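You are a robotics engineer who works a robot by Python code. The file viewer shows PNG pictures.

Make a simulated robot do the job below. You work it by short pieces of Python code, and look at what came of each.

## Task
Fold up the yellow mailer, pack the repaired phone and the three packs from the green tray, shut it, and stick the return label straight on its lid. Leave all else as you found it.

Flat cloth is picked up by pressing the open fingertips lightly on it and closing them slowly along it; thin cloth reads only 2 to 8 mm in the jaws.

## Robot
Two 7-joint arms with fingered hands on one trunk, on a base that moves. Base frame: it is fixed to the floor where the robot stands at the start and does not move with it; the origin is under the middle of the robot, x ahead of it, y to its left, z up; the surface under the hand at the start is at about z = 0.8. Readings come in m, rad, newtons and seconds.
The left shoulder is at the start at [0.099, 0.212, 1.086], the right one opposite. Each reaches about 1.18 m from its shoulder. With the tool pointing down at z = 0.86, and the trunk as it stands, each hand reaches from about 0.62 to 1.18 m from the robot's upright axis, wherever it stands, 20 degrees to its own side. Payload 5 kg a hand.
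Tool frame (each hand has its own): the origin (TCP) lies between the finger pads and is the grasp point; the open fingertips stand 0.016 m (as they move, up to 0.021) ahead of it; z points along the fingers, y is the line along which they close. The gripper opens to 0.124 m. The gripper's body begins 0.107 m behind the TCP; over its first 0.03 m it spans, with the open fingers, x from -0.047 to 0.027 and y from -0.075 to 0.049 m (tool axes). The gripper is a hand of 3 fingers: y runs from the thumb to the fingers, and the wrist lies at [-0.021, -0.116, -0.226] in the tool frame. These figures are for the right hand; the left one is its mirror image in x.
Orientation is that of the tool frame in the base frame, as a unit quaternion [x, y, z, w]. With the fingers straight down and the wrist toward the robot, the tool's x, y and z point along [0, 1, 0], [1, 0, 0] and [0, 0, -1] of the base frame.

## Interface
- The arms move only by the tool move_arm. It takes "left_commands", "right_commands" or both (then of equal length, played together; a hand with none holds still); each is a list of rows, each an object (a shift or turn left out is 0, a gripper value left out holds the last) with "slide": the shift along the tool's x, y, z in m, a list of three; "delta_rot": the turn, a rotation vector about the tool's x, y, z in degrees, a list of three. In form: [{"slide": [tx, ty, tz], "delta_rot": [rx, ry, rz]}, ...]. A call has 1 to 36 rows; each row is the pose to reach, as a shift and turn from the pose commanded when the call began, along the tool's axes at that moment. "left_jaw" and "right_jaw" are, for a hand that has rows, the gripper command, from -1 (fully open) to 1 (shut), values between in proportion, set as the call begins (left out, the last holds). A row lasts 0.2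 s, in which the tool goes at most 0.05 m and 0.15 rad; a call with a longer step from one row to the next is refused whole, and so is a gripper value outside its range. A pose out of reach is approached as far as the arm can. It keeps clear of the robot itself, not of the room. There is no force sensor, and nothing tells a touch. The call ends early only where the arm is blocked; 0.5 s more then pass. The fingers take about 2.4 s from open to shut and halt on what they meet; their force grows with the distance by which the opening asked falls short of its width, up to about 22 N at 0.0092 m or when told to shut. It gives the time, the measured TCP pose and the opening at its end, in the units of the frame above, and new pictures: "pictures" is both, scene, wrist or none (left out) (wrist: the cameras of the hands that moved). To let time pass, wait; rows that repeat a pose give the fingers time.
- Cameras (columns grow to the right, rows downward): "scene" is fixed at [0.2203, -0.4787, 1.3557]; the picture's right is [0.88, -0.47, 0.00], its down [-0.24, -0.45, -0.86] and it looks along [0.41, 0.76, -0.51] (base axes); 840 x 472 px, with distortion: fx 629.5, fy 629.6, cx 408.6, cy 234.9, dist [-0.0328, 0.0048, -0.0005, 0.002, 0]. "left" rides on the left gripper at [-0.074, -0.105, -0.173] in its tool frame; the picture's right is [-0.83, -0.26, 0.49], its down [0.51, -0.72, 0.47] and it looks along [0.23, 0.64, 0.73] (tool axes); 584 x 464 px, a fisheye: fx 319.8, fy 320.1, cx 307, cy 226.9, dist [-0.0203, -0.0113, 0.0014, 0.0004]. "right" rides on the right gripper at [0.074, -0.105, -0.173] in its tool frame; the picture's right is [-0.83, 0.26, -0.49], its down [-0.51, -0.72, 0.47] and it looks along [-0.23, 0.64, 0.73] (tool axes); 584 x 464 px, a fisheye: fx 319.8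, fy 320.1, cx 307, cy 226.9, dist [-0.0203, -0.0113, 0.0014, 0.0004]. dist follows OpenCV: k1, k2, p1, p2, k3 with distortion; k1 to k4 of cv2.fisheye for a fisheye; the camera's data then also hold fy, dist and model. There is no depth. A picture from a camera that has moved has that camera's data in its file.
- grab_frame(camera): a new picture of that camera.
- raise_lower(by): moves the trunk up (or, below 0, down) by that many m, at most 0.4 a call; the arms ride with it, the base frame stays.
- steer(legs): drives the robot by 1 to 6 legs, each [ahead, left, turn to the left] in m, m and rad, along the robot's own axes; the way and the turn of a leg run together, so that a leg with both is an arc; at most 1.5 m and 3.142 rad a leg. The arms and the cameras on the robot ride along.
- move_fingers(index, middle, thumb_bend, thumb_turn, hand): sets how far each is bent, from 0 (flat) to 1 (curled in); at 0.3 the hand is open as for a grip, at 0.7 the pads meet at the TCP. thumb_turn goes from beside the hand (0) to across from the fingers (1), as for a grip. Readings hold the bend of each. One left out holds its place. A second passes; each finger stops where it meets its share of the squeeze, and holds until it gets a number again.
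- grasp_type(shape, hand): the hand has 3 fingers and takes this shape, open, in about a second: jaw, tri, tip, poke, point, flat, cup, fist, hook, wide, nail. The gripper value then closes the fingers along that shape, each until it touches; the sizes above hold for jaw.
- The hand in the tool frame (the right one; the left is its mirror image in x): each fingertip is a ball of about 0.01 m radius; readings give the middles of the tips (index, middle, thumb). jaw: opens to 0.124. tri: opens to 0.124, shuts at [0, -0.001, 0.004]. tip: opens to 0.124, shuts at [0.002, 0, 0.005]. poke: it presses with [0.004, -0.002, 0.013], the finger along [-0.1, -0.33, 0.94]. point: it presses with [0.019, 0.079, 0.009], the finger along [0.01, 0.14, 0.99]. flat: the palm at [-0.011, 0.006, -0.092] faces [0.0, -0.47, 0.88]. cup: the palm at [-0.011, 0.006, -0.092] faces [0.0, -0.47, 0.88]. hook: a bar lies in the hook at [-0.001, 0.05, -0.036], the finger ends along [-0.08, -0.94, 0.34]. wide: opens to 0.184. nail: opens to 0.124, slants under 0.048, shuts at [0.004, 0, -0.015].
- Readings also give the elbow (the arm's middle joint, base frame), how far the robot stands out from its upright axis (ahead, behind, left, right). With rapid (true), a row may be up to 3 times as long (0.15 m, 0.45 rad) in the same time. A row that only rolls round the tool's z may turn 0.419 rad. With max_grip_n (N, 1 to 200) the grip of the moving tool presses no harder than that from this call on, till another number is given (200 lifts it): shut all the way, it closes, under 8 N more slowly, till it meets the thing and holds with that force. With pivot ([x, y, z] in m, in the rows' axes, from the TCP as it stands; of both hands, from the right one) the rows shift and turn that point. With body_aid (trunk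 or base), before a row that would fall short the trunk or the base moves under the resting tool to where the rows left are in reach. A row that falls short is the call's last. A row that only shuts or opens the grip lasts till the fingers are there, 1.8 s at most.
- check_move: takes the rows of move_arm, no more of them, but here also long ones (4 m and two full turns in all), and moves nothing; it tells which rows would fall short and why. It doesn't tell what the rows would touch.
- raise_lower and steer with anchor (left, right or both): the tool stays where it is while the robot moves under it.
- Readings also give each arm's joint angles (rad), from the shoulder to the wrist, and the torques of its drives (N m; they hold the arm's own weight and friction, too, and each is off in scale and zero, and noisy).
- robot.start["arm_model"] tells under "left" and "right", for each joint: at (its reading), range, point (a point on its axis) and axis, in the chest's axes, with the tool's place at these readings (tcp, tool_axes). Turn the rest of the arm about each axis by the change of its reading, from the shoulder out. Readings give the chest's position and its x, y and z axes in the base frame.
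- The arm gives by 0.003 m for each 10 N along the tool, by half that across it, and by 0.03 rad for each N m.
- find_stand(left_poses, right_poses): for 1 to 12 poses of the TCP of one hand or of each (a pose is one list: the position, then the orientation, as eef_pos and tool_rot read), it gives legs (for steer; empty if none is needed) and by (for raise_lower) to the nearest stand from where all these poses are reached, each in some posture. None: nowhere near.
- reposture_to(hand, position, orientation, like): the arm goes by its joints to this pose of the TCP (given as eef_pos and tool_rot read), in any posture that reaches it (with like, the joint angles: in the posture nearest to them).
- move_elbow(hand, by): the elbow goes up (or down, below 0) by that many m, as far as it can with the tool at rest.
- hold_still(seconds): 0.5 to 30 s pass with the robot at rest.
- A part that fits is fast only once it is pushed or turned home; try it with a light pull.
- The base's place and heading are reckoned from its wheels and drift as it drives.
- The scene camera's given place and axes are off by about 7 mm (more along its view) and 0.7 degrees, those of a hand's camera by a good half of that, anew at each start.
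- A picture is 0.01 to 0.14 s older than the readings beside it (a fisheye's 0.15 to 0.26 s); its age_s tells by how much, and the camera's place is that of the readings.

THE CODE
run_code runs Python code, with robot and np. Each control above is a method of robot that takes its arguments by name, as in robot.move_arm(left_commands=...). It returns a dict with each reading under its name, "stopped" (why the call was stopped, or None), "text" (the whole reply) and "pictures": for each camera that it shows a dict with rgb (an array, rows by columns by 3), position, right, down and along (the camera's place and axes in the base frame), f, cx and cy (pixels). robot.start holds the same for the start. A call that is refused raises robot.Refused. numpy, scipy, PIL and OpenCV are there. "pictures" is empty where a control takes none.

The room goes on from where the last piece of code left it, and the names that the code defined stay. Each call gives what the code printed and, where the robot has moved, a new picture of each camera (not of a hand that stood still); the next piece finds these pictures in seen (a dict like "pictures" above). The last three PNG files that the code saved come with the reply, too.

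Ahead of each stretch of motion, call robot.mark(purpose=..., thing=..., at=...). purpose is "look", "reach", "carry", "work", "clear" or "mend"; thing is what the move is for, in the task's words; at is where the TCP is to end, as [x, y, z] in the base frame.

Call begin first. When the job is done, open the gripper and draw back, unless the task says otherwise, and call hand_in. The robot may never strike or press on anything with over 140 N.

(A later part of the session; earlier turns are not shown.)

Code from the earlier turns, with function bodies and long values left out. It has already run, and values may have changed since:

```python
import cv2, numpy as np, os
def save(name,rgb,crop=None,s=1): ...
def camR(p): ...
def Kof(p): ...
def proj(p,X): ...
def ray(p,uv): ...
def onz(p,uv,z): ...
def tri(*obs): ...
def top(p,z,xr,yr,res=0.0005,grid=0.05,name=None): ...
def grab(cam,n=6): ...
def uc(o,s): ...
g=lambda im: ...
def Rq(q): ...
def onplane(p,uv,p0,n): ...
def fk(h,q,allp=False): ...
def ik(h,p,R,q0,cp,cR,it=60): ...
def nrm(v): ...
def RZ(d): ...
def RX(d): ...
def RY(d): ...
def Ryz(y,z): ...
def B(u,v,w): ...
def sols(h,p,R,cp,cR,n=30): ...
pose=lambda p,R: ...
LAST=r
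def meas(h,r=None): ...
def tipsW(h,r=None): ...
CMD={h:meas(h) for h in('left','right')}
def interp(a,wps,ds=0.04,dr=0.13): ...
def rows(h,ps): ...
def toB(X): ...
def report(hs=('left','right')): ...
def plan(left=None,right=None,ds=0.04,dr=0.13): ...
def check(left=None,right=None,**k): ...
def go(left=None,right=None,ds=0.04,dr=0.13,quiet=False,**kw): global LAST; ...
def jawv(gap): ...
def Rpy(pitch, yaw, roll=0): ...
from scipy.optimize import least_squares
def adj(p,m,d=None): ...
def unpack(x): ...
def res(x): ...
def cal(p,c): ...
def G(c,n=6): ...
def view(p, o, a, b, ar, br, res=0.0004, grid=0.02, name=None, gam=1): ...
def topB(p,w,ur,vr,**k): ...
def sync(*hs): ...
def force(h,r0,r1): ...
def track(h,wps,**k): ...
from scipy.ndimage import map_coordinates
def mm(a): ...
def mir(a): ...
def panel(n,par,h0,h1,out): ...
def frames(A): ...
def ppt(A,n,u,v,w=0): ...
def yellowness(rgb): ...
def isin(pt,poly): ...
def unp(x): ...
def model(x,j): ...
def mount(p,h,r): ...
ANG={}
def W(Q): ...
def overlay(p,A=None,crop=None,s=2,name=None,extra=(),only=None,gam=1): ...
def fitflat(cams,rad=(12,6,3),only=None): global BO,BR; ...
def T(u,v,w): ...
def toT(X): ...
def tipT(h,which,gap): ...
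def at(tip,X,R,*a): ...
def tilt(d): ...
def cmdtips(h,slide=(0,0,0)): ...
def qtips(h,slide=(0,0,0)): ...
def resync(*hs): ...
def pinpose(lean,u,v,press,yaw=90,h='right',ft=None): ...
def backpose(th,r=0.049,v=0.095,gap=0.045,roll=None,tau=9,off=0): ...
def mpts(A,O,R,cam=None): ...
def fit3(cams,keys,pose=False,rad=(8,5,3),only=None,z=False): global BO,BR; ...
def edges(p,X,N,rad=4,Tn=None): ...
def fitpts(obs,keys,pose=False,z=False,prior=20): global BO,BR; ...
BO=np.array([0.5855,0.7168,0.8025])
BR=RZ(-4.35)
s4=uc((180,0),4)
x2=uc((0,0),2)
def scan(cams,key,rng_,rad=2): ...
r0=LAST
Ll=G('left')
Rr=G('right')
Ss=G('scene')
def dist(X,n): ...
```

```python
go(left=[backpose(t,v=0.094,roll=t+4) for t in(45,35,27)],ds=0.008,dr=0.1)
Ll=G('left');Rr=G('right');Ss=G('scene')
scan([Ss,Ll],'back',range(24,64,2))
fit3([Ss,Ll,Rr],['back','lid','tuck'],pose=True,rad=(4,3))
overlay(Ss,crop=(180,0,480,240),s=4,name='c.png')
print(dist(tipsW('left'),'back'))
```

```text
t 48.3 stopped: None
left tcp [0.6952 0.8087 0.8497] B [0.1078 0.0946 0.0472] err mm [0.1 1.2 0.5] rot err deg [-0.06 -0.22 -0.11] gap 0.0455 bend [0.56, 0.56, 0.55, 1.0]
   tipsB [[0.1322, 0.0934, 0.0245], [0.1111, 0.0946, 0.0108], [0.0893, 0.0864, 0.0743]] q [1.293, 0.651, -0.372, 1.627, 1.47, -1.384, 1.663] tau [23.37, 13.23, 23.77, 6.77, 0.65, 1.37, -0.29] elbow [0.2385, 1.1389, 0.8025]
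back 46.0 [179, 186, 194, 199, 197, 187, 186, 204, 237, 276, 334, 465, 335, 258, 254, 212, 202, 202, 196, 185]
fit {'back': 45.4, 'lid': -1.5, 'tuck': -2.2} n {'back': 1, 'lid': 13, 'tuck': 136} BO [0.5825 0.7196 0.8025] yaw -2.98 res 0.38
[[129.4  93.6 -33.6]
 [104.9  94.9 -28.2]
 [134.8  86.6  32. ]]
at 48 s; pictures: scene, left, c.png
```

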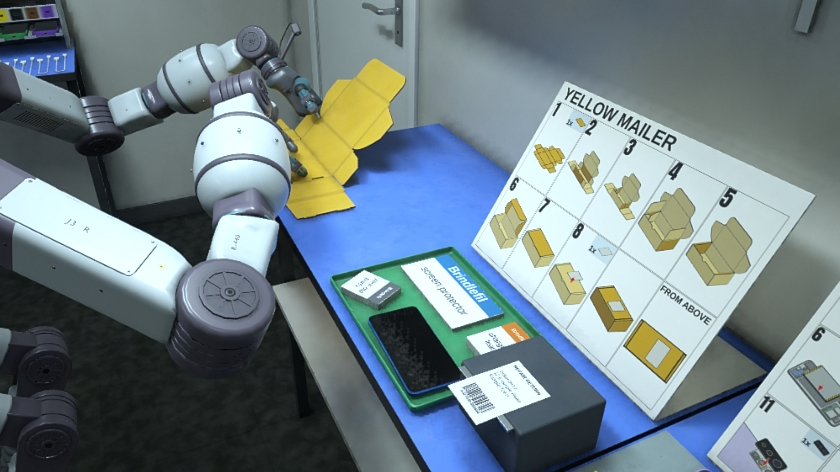

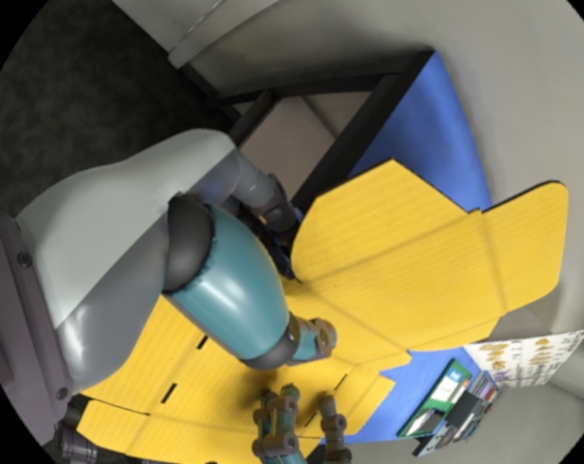

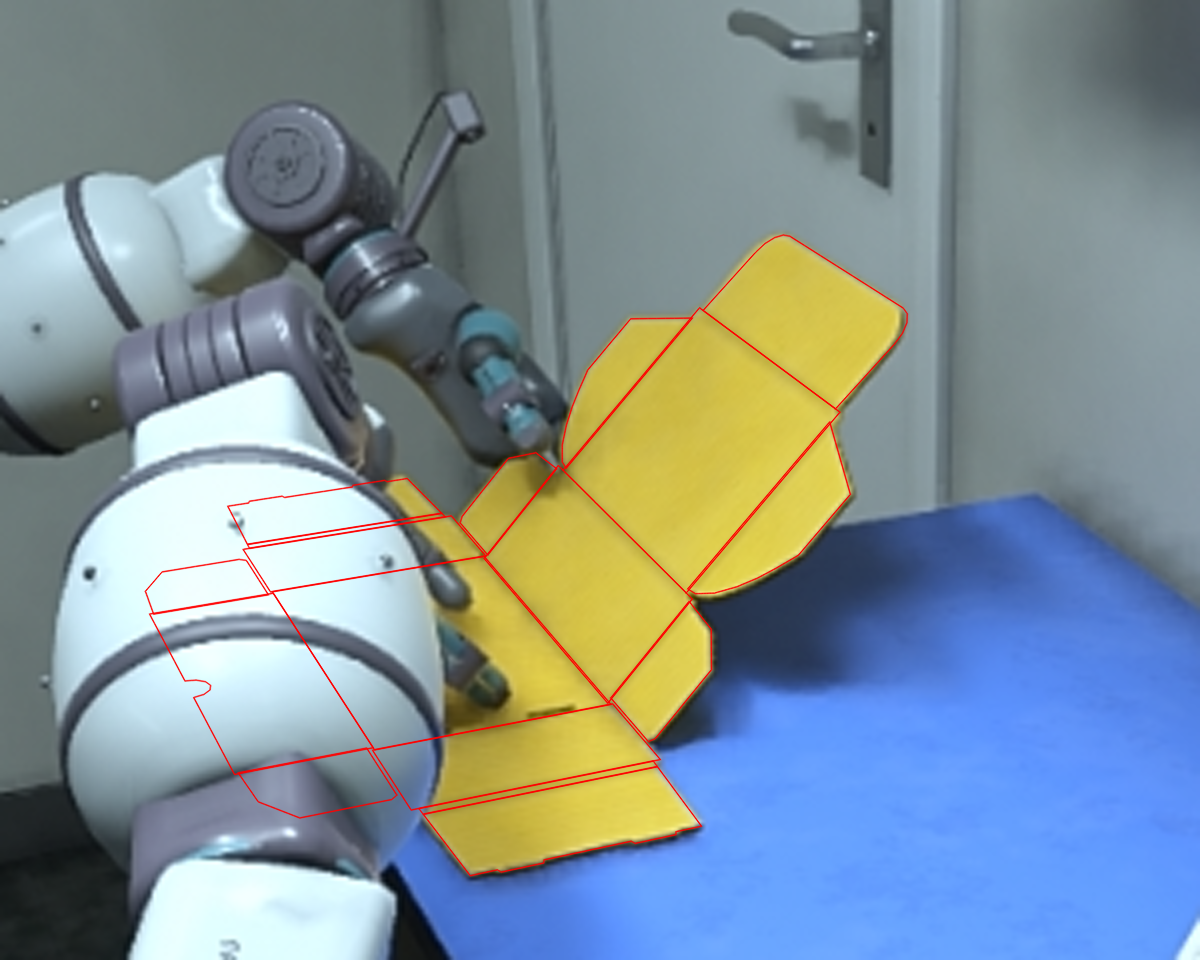

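```python
def ftips(h,gap): return np.array([tipT(h,k,gap) for k in 'imt'])
ft=ftips('right',0.105)
pp=pinpose(56,-0.033,-0.075,0.009,ft=ft);ph=pinpose(56,-0.033,-0.075,-0.012,ft=ft)
print(toB(pp[0]+ft@pp[1].T))
wr=[(CMD['right'][0]+[0,0,0.018],CMD['right'][1],0.02),ph,pp+(0.007,)]
track('right',wr);check(right=wr)
```

```text
[[-0.0483  0.0489  0.0018]
 [-0.0346  0.0489  0.0221]
 [-0.033  -0.075   0.0018]]
right q [ 1.59  0.67 -1.02  2.13  0.9  -1.06 -0.43] err 0.0000 margin 0.38 elbow [0.308 0.164 0.878] wrist [0.463 0.555 1.018]
right q [ 1.45  0.67 -1.08  2.31  0.42 -0.98 -0.41] err 0.0000 margin 0.20 elbow [0.276 0.166 0.831] wrist [0.37  0.577 0.967]
right q [ 1.42  0.67 -1.09  2.3   0.38 -0.95 -0.42] err 0.0001 margin 0.22 elbow [0.266 0.165 0.821] wrist [0.37  0.577 0.946]
7 rows: every row is in reach
right fingertips at the last pose, as now bent (base frame): [[0.537, 0.753, 0.803], [0.551, 0.752, 0.824], [0.545, 0.663, 0.805]]
at 48 s; pictures: scene
```

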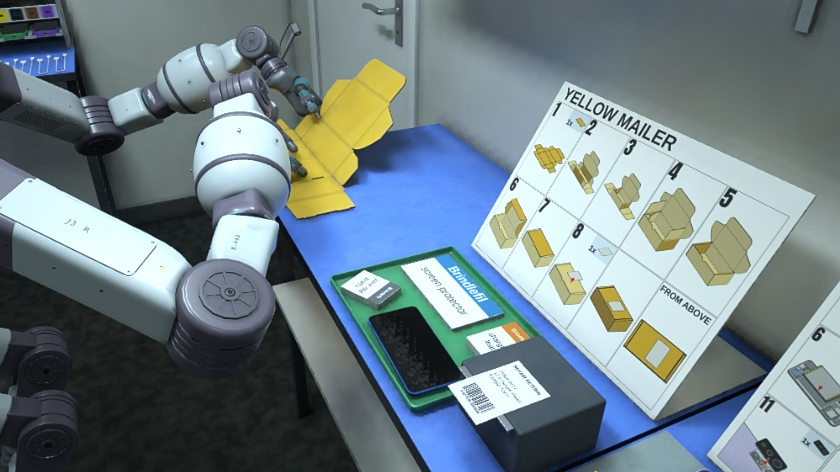

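```python
pp=pinpose(56,-0.022,-0.075,0.008,ft=ft);ph=pinpose(56,-0.022,-0.075,-0.012,ft=ft)
robot.mark(purpose='reach',thing='yellow mailer, base',at=pp[0].tolist())
go(right=[(CMD['right'][0]+[0,0,0.018],CMD['right'][1],0.02),ph],right_jaw=jawv(0.105),dr=0.1)
r0=LAST
go(right=[pp+(0.007,)]);print(force('right',r0,LAST))
Ll=G('left');Rr=G('right');Ss=G('scene')
fit3([Ss,Ll,Rr],['back','lid','tuck'],pose=True,rad=(4,3))
overlay(Ss,crop=(180,0,480,240),s=4,name='c.png')
```

```text
t 49.8 stopped: None
right tcp [0.551  0.707  0.8328] B [-0.0308 -0.0143  0.0303] err mm [ 0.1 -1.   1.4] rot err deg [ 0.11  0.15 -0.04] gap 0.1063 bend [0.36, 0.36, 0.36, 0.98]
   tipsB [[-0.0377, 0.0476, 0.0241], [-0.0229, 0.0485, 0.0442], [-0.0221, -0.0766, 0.0242]] q [1.456, 0.661, -1.066, 2.295, 0.438, -0.974, -0.433] tau [29.82, 8.41, 12.41, 6.06, -0.47, 1.14, -0.14] elbow [0.2772, 0.1668, 0.8301]
t 50.8 stopped: None
right tcp [0.5508 0.7083 0.8161] B [-0.0311 -0.013   0.0136] err mm [-0.1  0.3  4.7] rot err deg [ 0.23 -0.42 -0.01] gap 0.106 bend [0.36, 0.36, 0.36, 0.99]
   tipsB [[-0.0363, 0.0493, 0.009], [-0.0233, 0.0497, 0.0277], [-0.0212, -0.0767, 0.0097]] q [1.426, 0.661, -1.075, 2.283, 0.403, -0.948, -0.436] tau [25.48, 9.97, 8.87, 4.27, 0.63, 0.06, 0.09] elbow [0.27, 0.168, 0.8218]
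[-1.3 -0.7 -6.7]
fit {'back': 45.9, 'lid': -2.3, 'tuck': 2.2} n {'back': 3, 'lid': 11, 'tuck': 159} BO [0.5821 0.719  0.8025] yaw -3.39 res 0.64
at 51 s; pictures: scene, right, c.png
```

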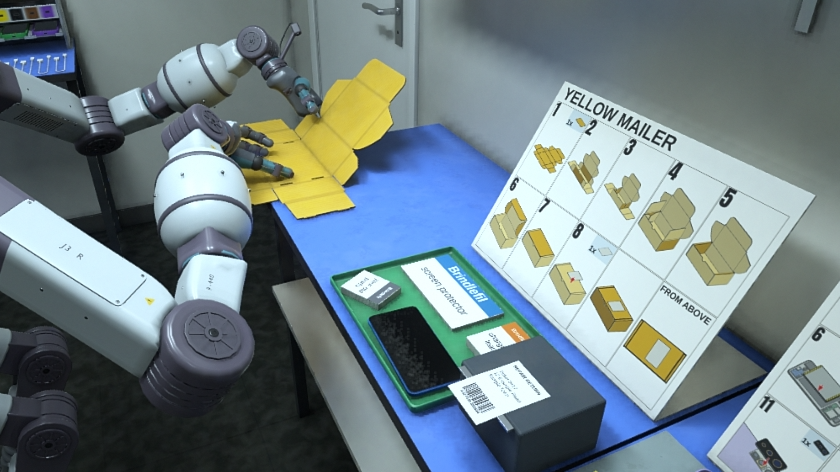

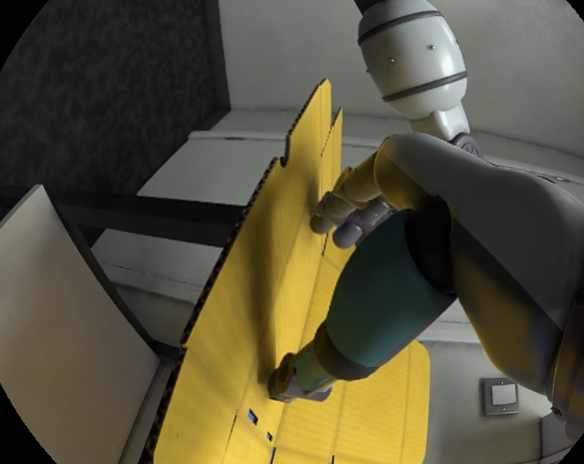

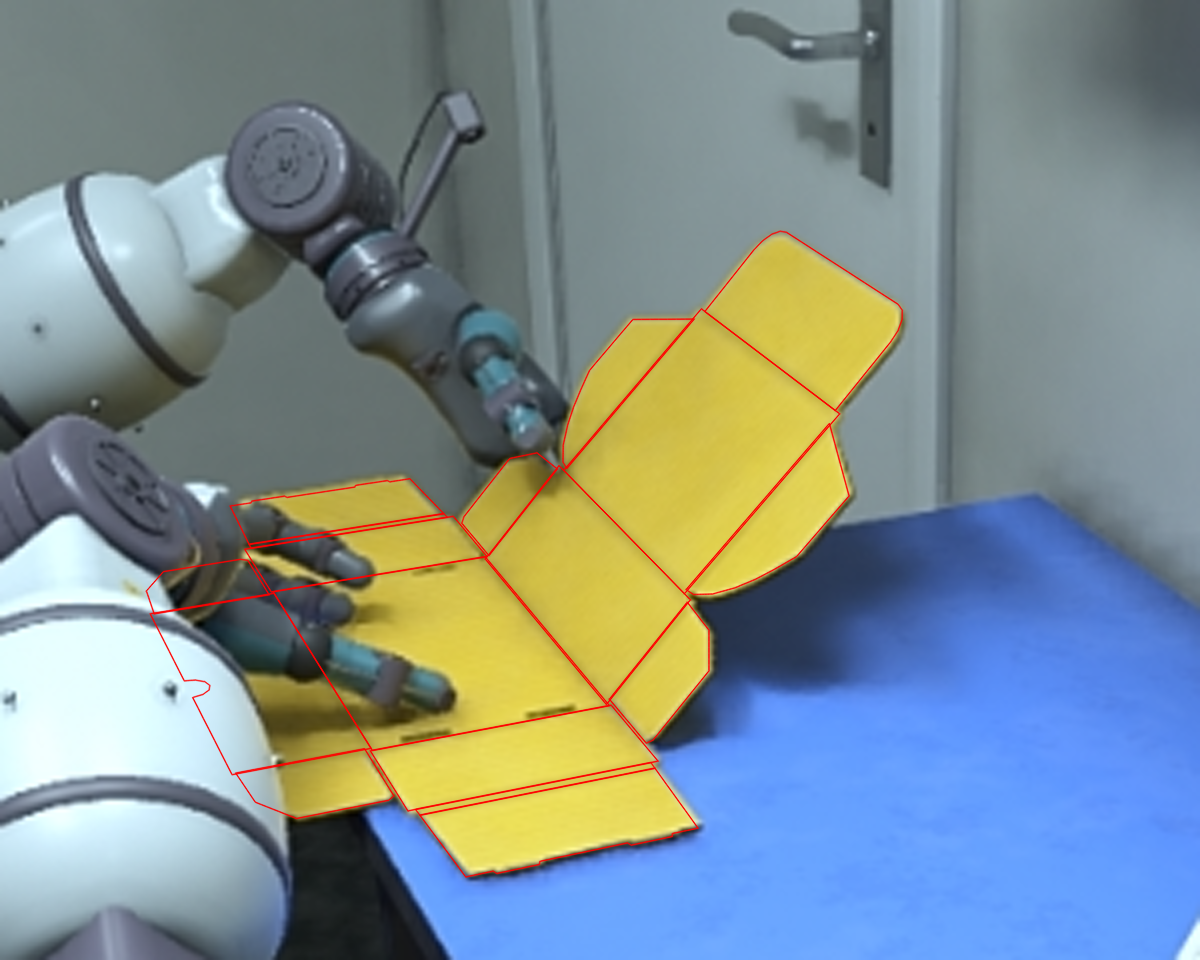

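```python
BO=np.array([0.5824,0.7194,0.8025]);BR=RZ(-3.15)
def backpose(th,r=0.058,v=0.088,gap=0.085,roll=None,tau=12,off=0,psi=10):
    roll=min(th-6,92) if roll is None else roll
    t=np.radians(th);c=np.array([0.0615,0,-0.001])+r*np.array([np.cos(t),0,np.sin(t)])+(0.0105+0.001+off)*np.array([np.sin(t),0,-np.cos(t)]);c[1]=v
    R=BR@RZ(-psi*np.sin(np.radians(roll)))@RX(tau*min(1,th/120))@RY(-roll)@Ryz([0,0,-1],[0,-1,0])
    return at(tipT('left','m',gap),W(c),R)
wl=[backpose(40,r=0.055,off=0.006)]+[backpose(t) for t in range(50,121,10)]
track('left',wl[::2]+[backpose(140)])
robot.mark(purpose='work',thing='yellow mailer, back wall',at=backpose(140)[0].tolist())
go(left=wl,right=[(CMD['right'][0]+[0,0,-0.0035],CMD['right'][1])],left_jaw=jawv(0.085),ds=0.012,dr=0.1)
Ll=G('left');Rr=G('right');Ss=G('scene')
scan([Ss,Ll],'back',range(100,126,2))
fit3([Ss,Ll],['back','lid','tuck'],pose=True,rad=(5,3))
overlay(Ss,crop=(180,0,480,240),s=4,name='c.png');overlay(Ll,name='a.png')
print(dist(tipsW('left'),'back'))
```

```text
left q [ 1.3   0.63 -0.33  1.59  1.59 -1.41  1.54] err 0.0000 margin 0.59 elbow [0.243 1.133 0.801] wrist [0.638 1.034 0.975]
left q [ 1.18  0.64 -0.23  1.71  1.6  -1.28  1.24] err 0.0000 margin 0.73 elbow [0.205 1.139 0.774] wrist [0.594 1.044 0.964]
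left q [ 1.05  0.6  -0.12  1.77  1.66 -1.18  0.87] err 0.0000 margin 0.74 elbow [0.166 1.128 0.74 ] wrist [0.56  1.056 0.929]
left q [ 0.95  0.54 -0.02  1.79  1.76 -1.14  0.48] err 0.0000 margin 0.73 elbow [0.137 1.103 0.708] wrist [0.539 1.065 0.89 ]
left q [ 0.91  0.56 -0.01  1.84  1.75 -1.14  0.49] err 0.0000 margin 0.67 elbow [0.12  1.113 0.707] wrist [0.518 1.065 0.894]
left q [ 0.86  0.56  0.01  1.88  1.75 -1.13  0.48] err 0.0000 margin 0.63 elbow [0.1   1.115 0.702] wrist [0.5   1.066 0.885]
t 54.8 stopped: None
left tcp [0.5809 0.8185 0.8726] B [-0.0069  0.0989  0.0701] err mm [ 2.  -0.3  0.2] rot err deg [-0.15 -0.33  0.27] gap 0.0853 bend [0.43, 0.42, 0.42, 0.99]
   tipsB [[0.0425, 0.0832, 0.0789], [0.0458, 0.0876, 0.0562], [-0.0603, 0.1042, 0.0664]] q [0.913, 0.552, -0.007, 1.847, 1.737, -1.14, 0.492] tau [17.81, 13.98, 17.79, 8.35, 1.48, 0.23, -0.2] elbow [0.1227, 1.1098, 0.7056]
right tcp [0.549  0.7073 0.8146] B [-0.0327 -0.0139  0.0121] err mm [-1.9 -0.7  6.7] rot err deg [ 0.33 -0.42  0.05] gap 0.1057 bend [0.36, 0.37, 0.36, 1.0]
   tipsB [[-0.0382, 0.0488, 0.0087], [-0.0254, 0.0473, 0.0263], [-0.0213, -0.0757, 0.0105]] q [1.417, 0.663, -1.073, 2.285, 0.394, -0.939, -0.435] tau [22.45, 9.75, 6.9, 1.56, 0.98, -0.92, 0.13] elbow [0.2698, 0.1699, 0.8172]
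back 116.0 [242, 242, 247, 249, 258, 289, 314, 386, 476, 343, 312, 242, 237]
fit {'back': 114.6, 'lid': -1.2, 'tuck': -1.2} n {'back': 23, 'lid': 78, 'tuck': 88} BO [0.5802 0.7211 0.8025] yaw -2.61 res 0.60
[[140.9  81.2 -19.9]
 [118.9  85.6 -13.4]
 [172.2 103.2  78.7]]
at 55 s; pictures: scene, left, c.png, a.png
```

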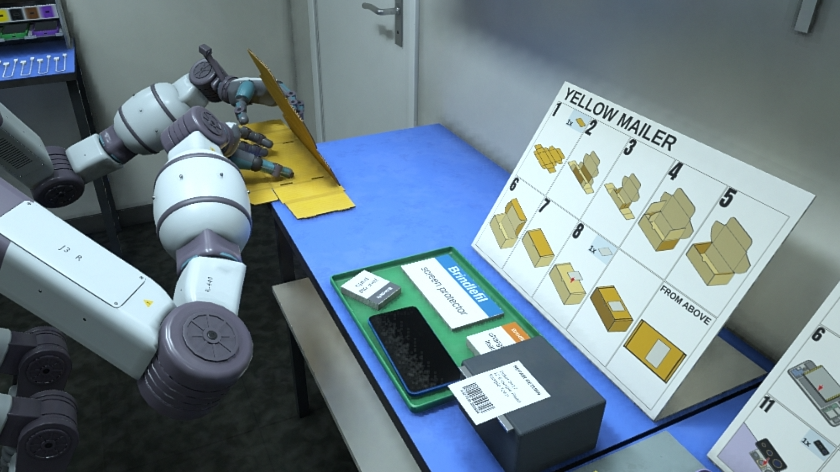

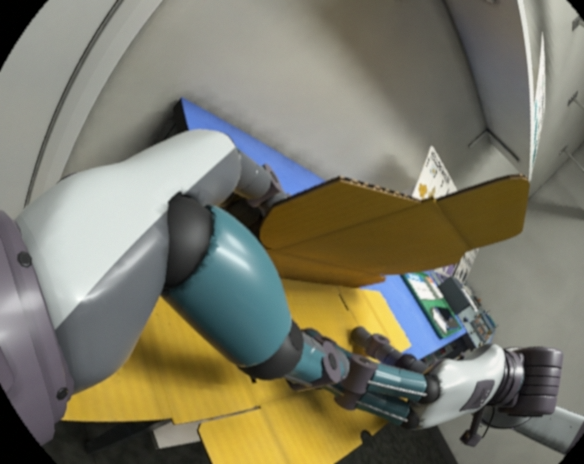

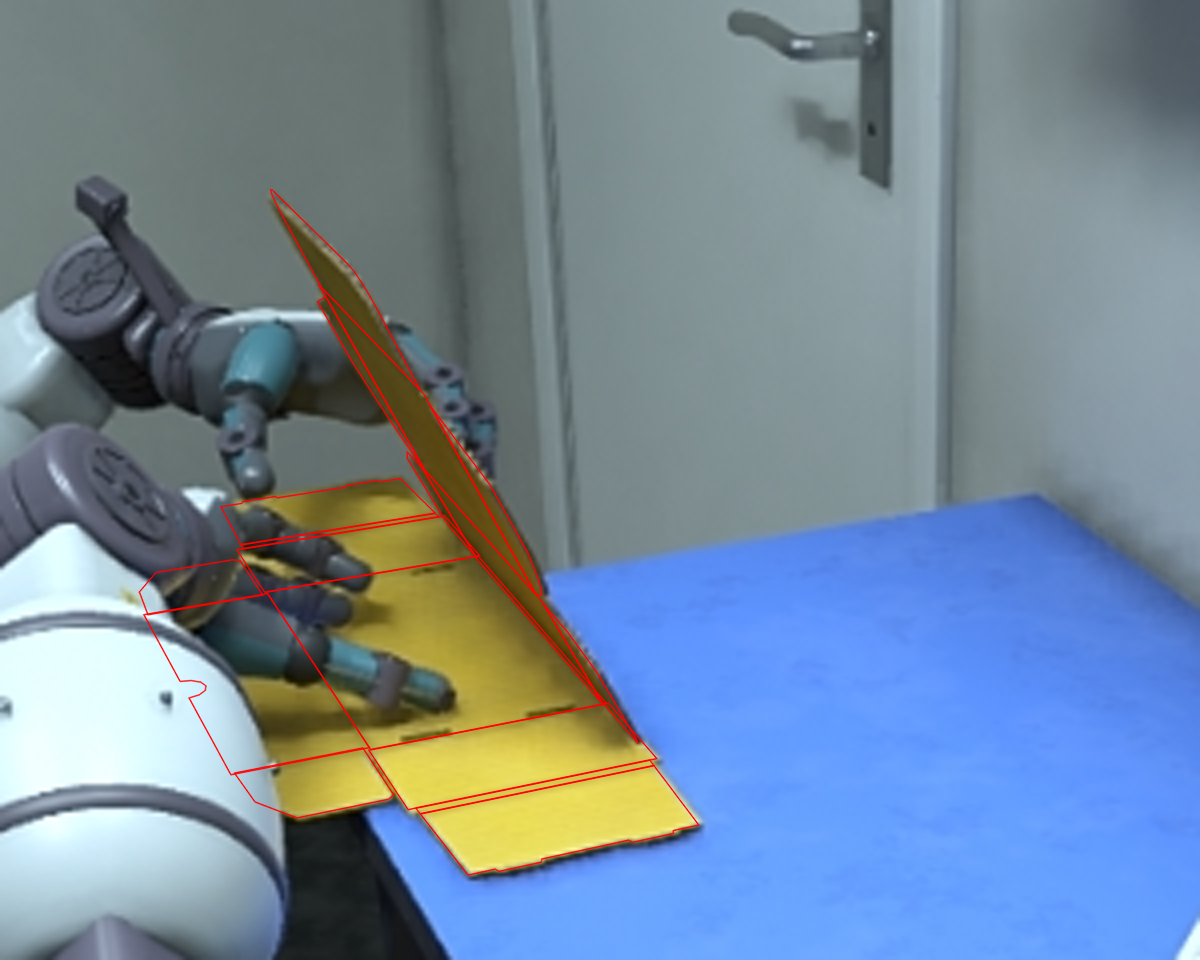

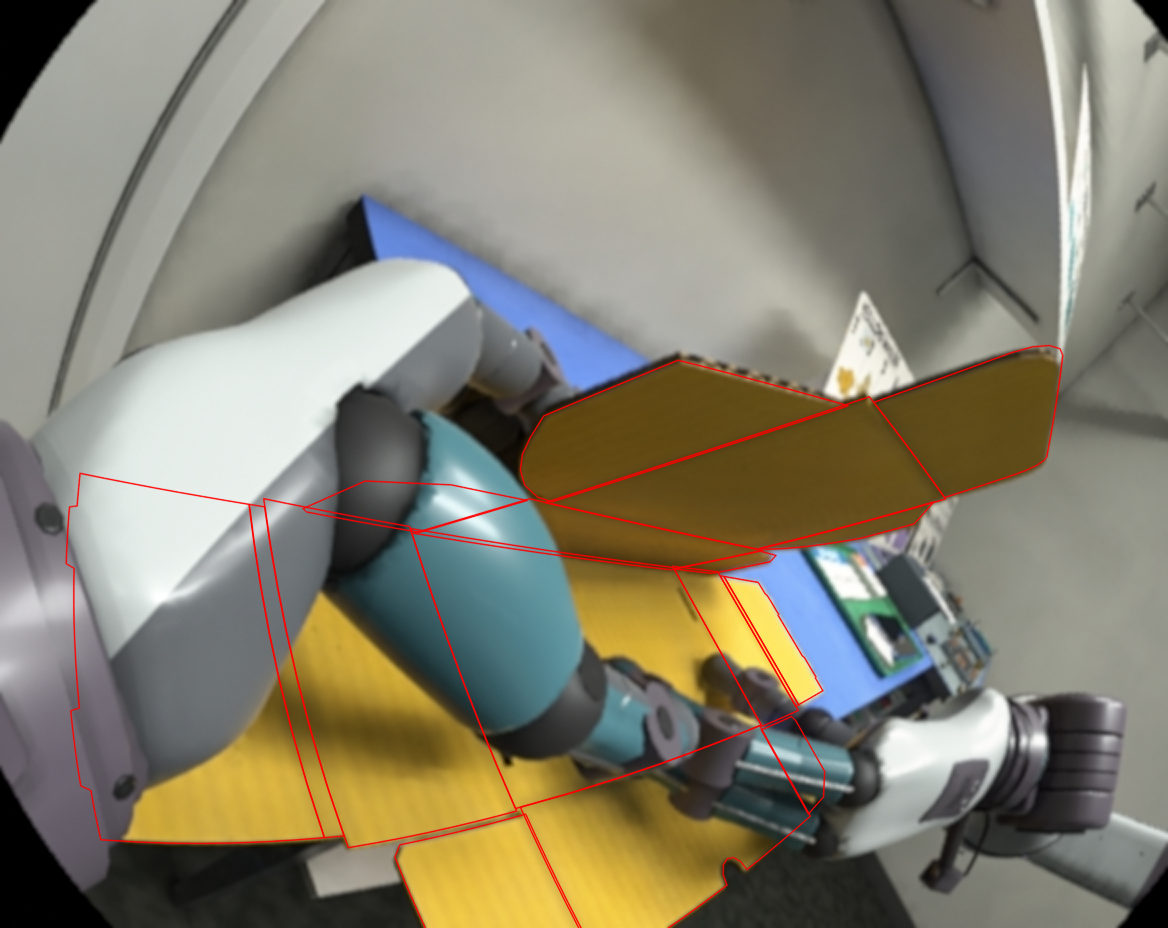

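```python
BO=np.array([0.5808,0.7205,0.8025]);BR=RZ(-2.7)
go(left=[backpose(t) for t in(124,134,145)],ds=0.008,dr=0.1)
Ll=G('left');Rr=G('right');Ss=G('scene')
scan([Ss,Ll,Rr],'back',range(116,150,2))
fit3([Ss,Ll],['back','lid','tuck'],pose=True,rad=(5,3))
overlay(Ss,crop=(180,0,480,240),s=4,name='c.png');overlay(Ll,name='a.png')
print(dist(tipsW('left'),'back'))
```

```text
t 56.3 stopped: None
left tcp [0.557  0.8219 0.8613] B [-0.0286  0.1002  0.0588] err mm [2.3 1.  2.2] rot err deg [-0.06 -0.59 -0.09] gap 0.0856 bend [0.43, 0.41, 0.42, 0.99]
   tipsB [[0.0208, 0.0841, 0.0678], [0.0249, 0.0885, 0.0461], [-0.0819, 0.1058, 0.0549]] q [0.845, 0.557, 0.023, 1.894, 1.747, -1.131, 0.475] tau [13.57, 13.73, 15.46, 7.19, 1.17, -1.34, -0.34] elbow [0.0921, 1.1162, 0.6962]
back 138.0 [350, 370, 412, 439, 452, 469, 458, 438, 475, 500, 497, 604, 552, 468, 439, 438, 425]
fit {'back': 137.1, 'lid': 0.9, 'tuck': -0.0} n {'back': 59, 'lid': 55, 'tuck': 45} BO [0.5803 0.7205 0.8025] yaw -2.60 res 0.56
[[137.8  84.1 -24.3]
 [120.   88.5 -11.3]
 [204.2 106.   55. ]]
at 56 s; pictures: scene, left, c.png, a.png
```

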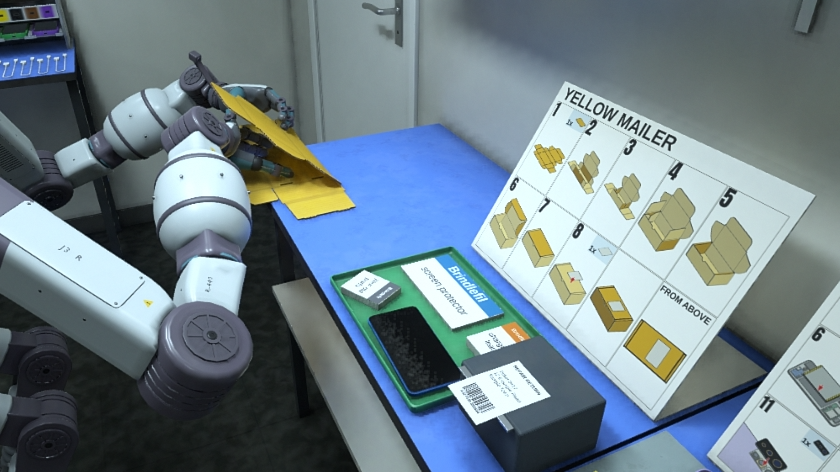

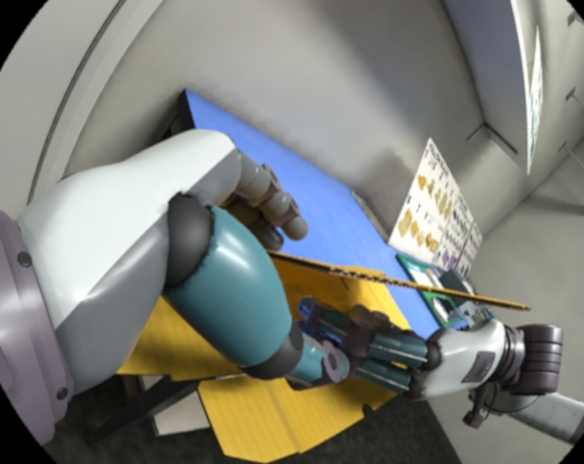

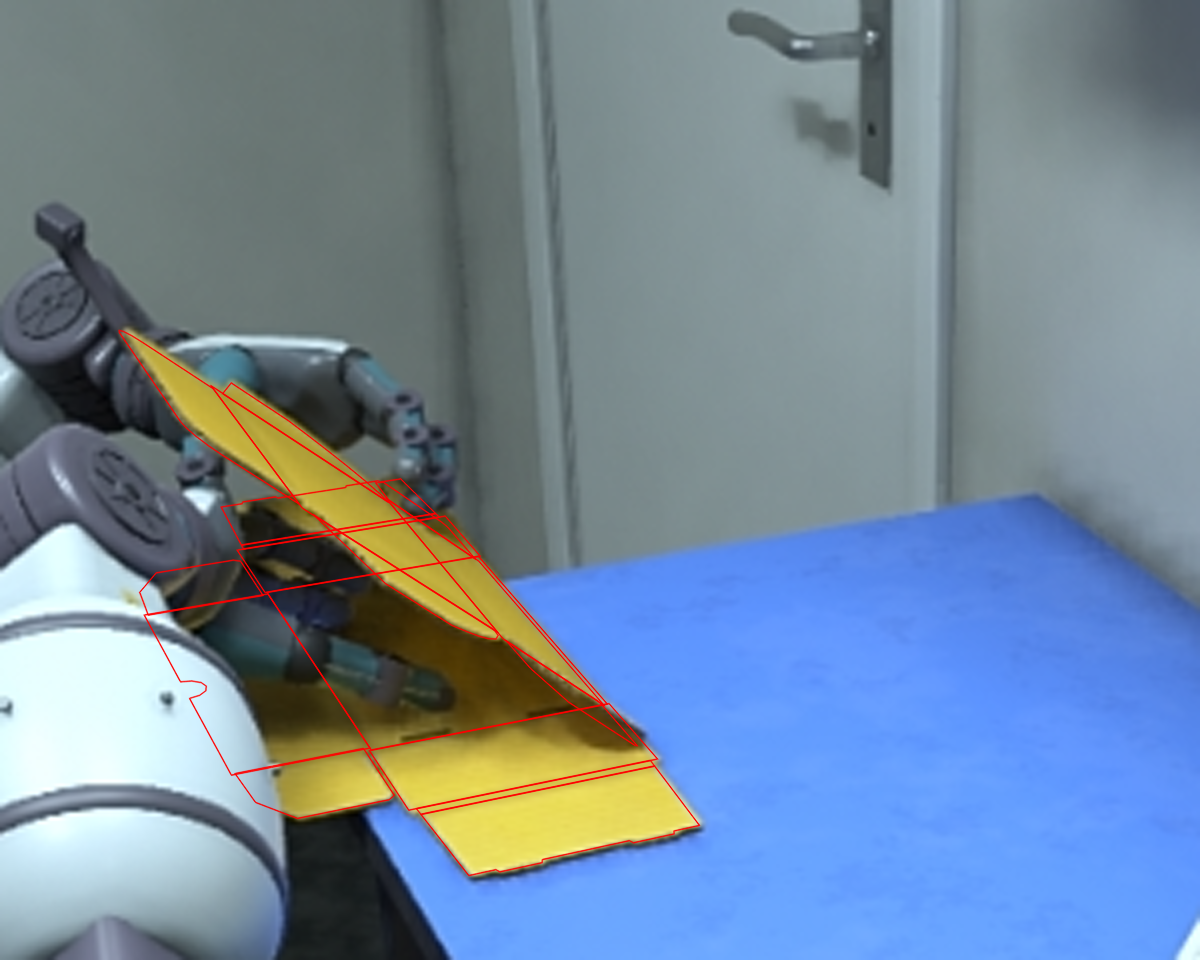

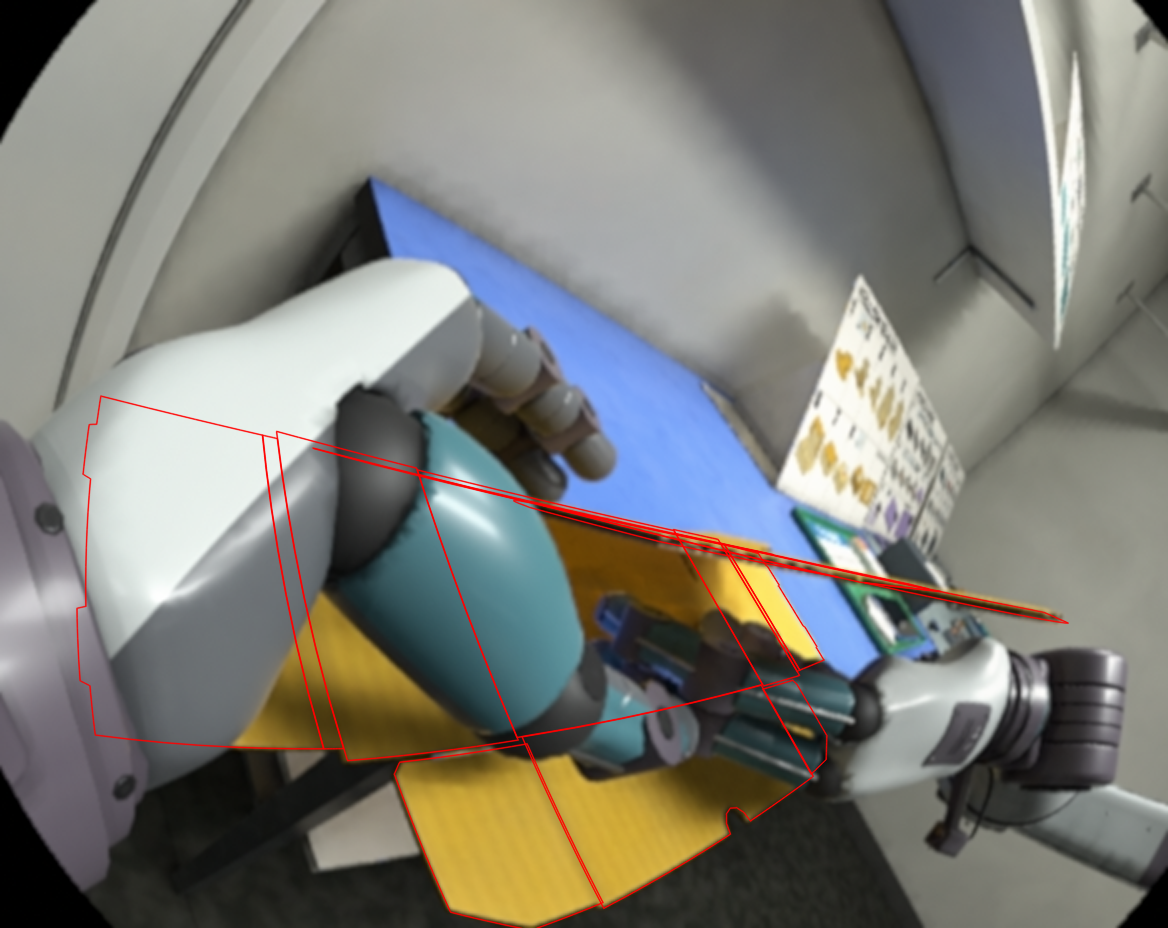

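```python
LAST=robot.hold_still(seconds=3);report(['left'])
Ll=G('left');Ss=G('scene');fit3([Ss,Ll],['back','lid','tuck'],pose=True,rad=(4,3))
go(left=[backpose(t,roll=max(t-6,75) if t<96 else 90) for t in(130,115,100,85,70,60)],ds=0.014,dr=0.1)
Ll=G('left');Rr=G('right');Ss=G('scene')
scan([Ss,Ll,Rr],'back',range(56,100,2))
fit3([Ss,Ll],['back','lid','tuck'],pose=True,rad=(5,3))
overlay(Ss,crop=(180,0,480,240),s=4,name='c.png')
print(dist(tipsW('left'),'back'))
```

```text
t 59.3 stopped: None
left tcp [0.5574 0.8217 0.8614] B [-0.0275  0.1001  0.0589] err mm [2.7 0.8 2.3] rot err deg [-0.15 -0.88  0.04] gap 0.0847 bend [0.43, 0.43, 0.42, 0.99]
   tipsB [[0.0218, 0.0841, 0.0682], [0.0239, 0.0885, 0.0452], [-0.0808, 0.1057, 0.0547]] q [0.845, 0.555, 0.023, 1.894, 1.747, -1.129, 0.471] tau [13.69, 14.81, 14.5, 7.65, 1.14, -2.16, -0.26] elbow [0.0972, 1.1113, 0.6981]
fit {'back': 137.3, 'lid': 0.9, 'tuck': 2.0} n {'back': 95, 'lid': 95, 'tuck': 106} BO [0.5794 0.7201 0.8025] yaw -2.61 res 0.65
t 62.0 stopped: None
left tcp [0.6388 0.8139 0.8758] B [0.0551 0.0965 0.0733] err mm [-0.3 -1.2  0.5] rot err deg [-0.2   0.06  0.21] gap 0.0849 bend [0.43, 0.42, 0.42, 0.99]
   tipsB [[0.1057, 0.0834, 0.0671], [0.1003, 0.0867, 0.0459], [0.0029, 0.0993, 0.0861]] q [1.049, 0.572, -0.119, 1.721, 1.682, -1.159, 0.817] tau [19.27, 13.79, 20.22, 8.59, 0.97, 1.19, -0.17] elbow [0.1685, 1.1177, 0.7318]
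back 72.0 [276, 281, 293, 287, 295, 312, 341, 407, 557, 397, 316, 293, 286, 293, 280, 258, 256, 253, 262, 273, 259, 265]
fit {'back': 72.3, 'lid': 1.4, 'tuck': -2.0} n {'back': 2, 'lid': 14, 'tuck': 112} BO [0.5803 0.7217 0.8025] yaw -1.97 res 0.41
[[140.   80.5 -22.5]
 [118.1  83.9 -23.8]
 [126.8  97.7  81. ]]
at 62 s; pictures: scene, left, c.png
```

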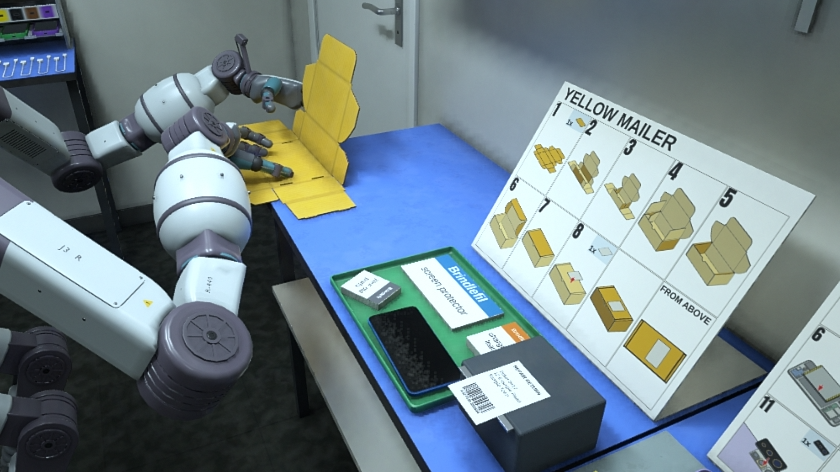

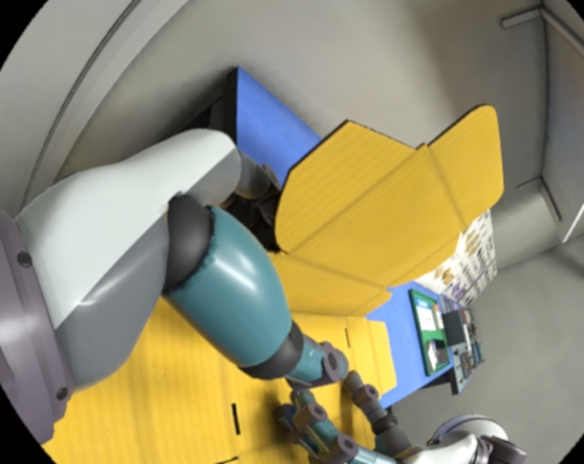

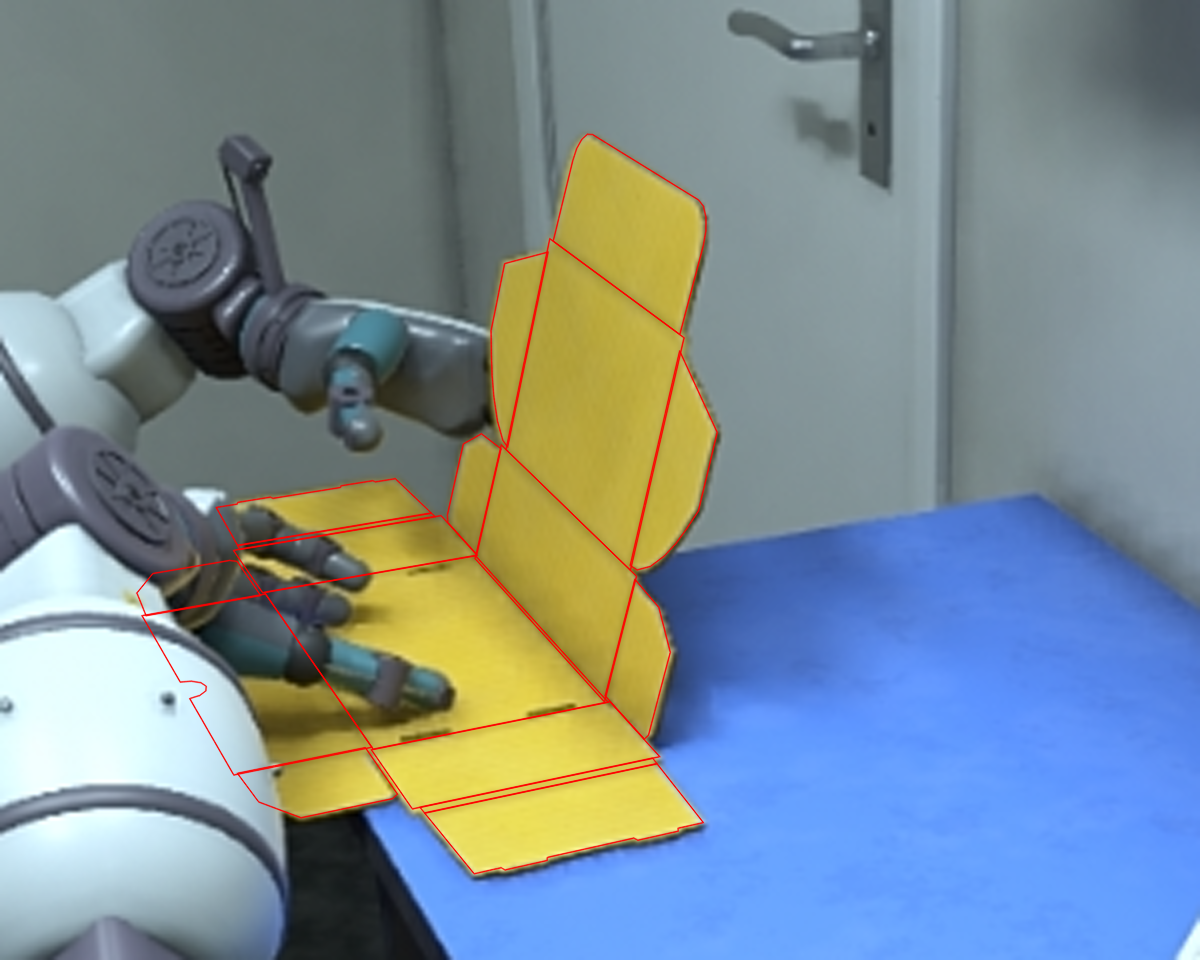

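```python
fit3([Ss,Ll,Rr],['back','lid','tuck'],pose=True,rad=(3,))
BO=np.array([0.5802,0.7210,0.8025]);BR=RZ(-2.3)
def PW(n,a,v,w): return W(ppt(ANG,n,a,v,w))
def earpt(wall,s,phi,a,r=0.045,rho=0.0115):
    f=np.radians(phi);return PW(wall,a,s*(0.105+r*np.cos(f)+rho*np.sin(f)),-0.001+r*np.sin(f)-rho*np.cos(f))
Re=BR@RZ(-8)@RX(15)@RY(-78)@Ryz([0,0,-1],[0,-1,0])
tm=tipT('left','m',0.085)
wl=[at(tm,PW('back',0.098,0.15,-0.024),Re,0.03)]+[at(tm,earpt('back',1,f,0.09),Re,0.012) for f in(0,20,40,60,80,100,120,136,150)]
for p,R,_ in wl: print(toB(p+ftips('left',0.085)@R.T).round(3).tolist())
track('left',wl[::3])
robot.mark(purpose='work',thing='yellow mailer, back left ear',at=wl[-1][0].tolist())
go(left=wl)
Ll=G('left');Rr=G('right');Ss=G('scene');ANG['earBL']=135
fit3([Ss,Ll],['back','lid','tuck'],rad=(12,8,5,3),only=['lid','tuck','wingL','wingR','earBR'])
overlay(Ss,crop=(180,0,480,240),s=4,name='c.png');overlay(Ll,name='a.png');overlay(Rr,name='b.png')
```

```text
fit {'back': 72.9, 'lid': 0.9, 'tuck': -2.1} n {'back': 3, 'lid': 16, 'tuck': 129} BO [0.5812 0.7215 0.8025] yaw -2.08 res 0.48
[[0.098, 0.143, 0.05], [0.094, 0.15, 0.027], [-0.005, 0.155, 0.063]]
[[0.085, 0.143, 0.046], [0.081, 0.15, 0.023], [-0.018, 0.155, 0.059]]
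[[0.07, 0.144, 0.051], [0.065, 0.151, 0.028], [-0.034, 0.156, 0.064]]
[[0.055, 0.14, 0.055], [0.051, 0.147, 0.032], [-0.049, 0.152, 0.068]]
[[0.042, 0.131, 0.059], [0.038, 0.137, 0.036], [-0.061, 0.143, 0.072]]
[[0.034, 0.117, 0.062], [0.029, 0.124, 0.039], [-0.07, 0.129, 0.075]]
[[0.03, 0.102, 0.063], [0.026, 0.109, 0.04], [-0.074, 0.114, 0.076]]
[[0.031, 0.086, 0.062], [0.027, 0.092, 0.039], [-0.072, 0.098, 0.076]]
[[0.036, 0.074, 0.061], [0.032, 0.081, 0.038], [-0.067, 0.086, 0.074]]
[[0.043, 0.065, 0.059], [0.039, 0.072, 0.036], [-0.06, 0.077, 0.072]]
left q [ 1.02  0.66 -0.07  1.72  1.66 -1.19  0.7 ] err 0.0000 margin 0.80 elbow [0.149 1.15  0.749] wrist [0.556 1.108 0.918]
left q [ 0.92  0.69 -0.02  1.84  1.67 -1.17  0.74] err 0.0000 margin 0.68 elbow [0.111 1.164 0.744] wrist [0.512 1.107 0.923]
left q [ 0.88  0.69 -0.03  1.95  1.62 -1.13  0.83] err 0.0000 margin 0.56 elbow [0.098 1.162 0.737] wrist [0.486 1.069 0.931]
left q [ 0.92  0.65 -0.1   1.95  1.55 -1.1   0.87] err 0.0000 margin 0.56 elbow [0.117 1.145 0.73 ] wrist [0.498 1.032 0.926]
t 66.5 stopped: None
left tcp [0.5729 0.7959 0.8633] B [-0.0103  0.0745  0.0608] err mm [-1.8 -1.8 -1.8] rot err deg [-0.08 -0.17 -0.03] gap 0.0851 bend [0.42, 0.43, 0.42, 0.99]
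   tipsB [[0.0409, 0.063, 0.0568], [0.0356, 0.0696, 0.0349], [-0.0633, 0.075, 0.0697]] q [0.918, 0.648, -0.105, 1.96, 1.548, -1.096, 0.874] tau [15.41, 16.11, 20.74, 7.01, 0.74, 1.62, -0.2] elbow [0.1166, 1.1452, 0.7287]
fit {'back': 60.1, 'lid': 3.0, 'tuck': -3.1} n {'back': 0, 'lid': 13, 'tuck': 108} BO [0.5802 0.721  0.8025] yaw -2.30 res 0.62
at 67 s; pictures: scene, left, c.png, a.png, b.png
```

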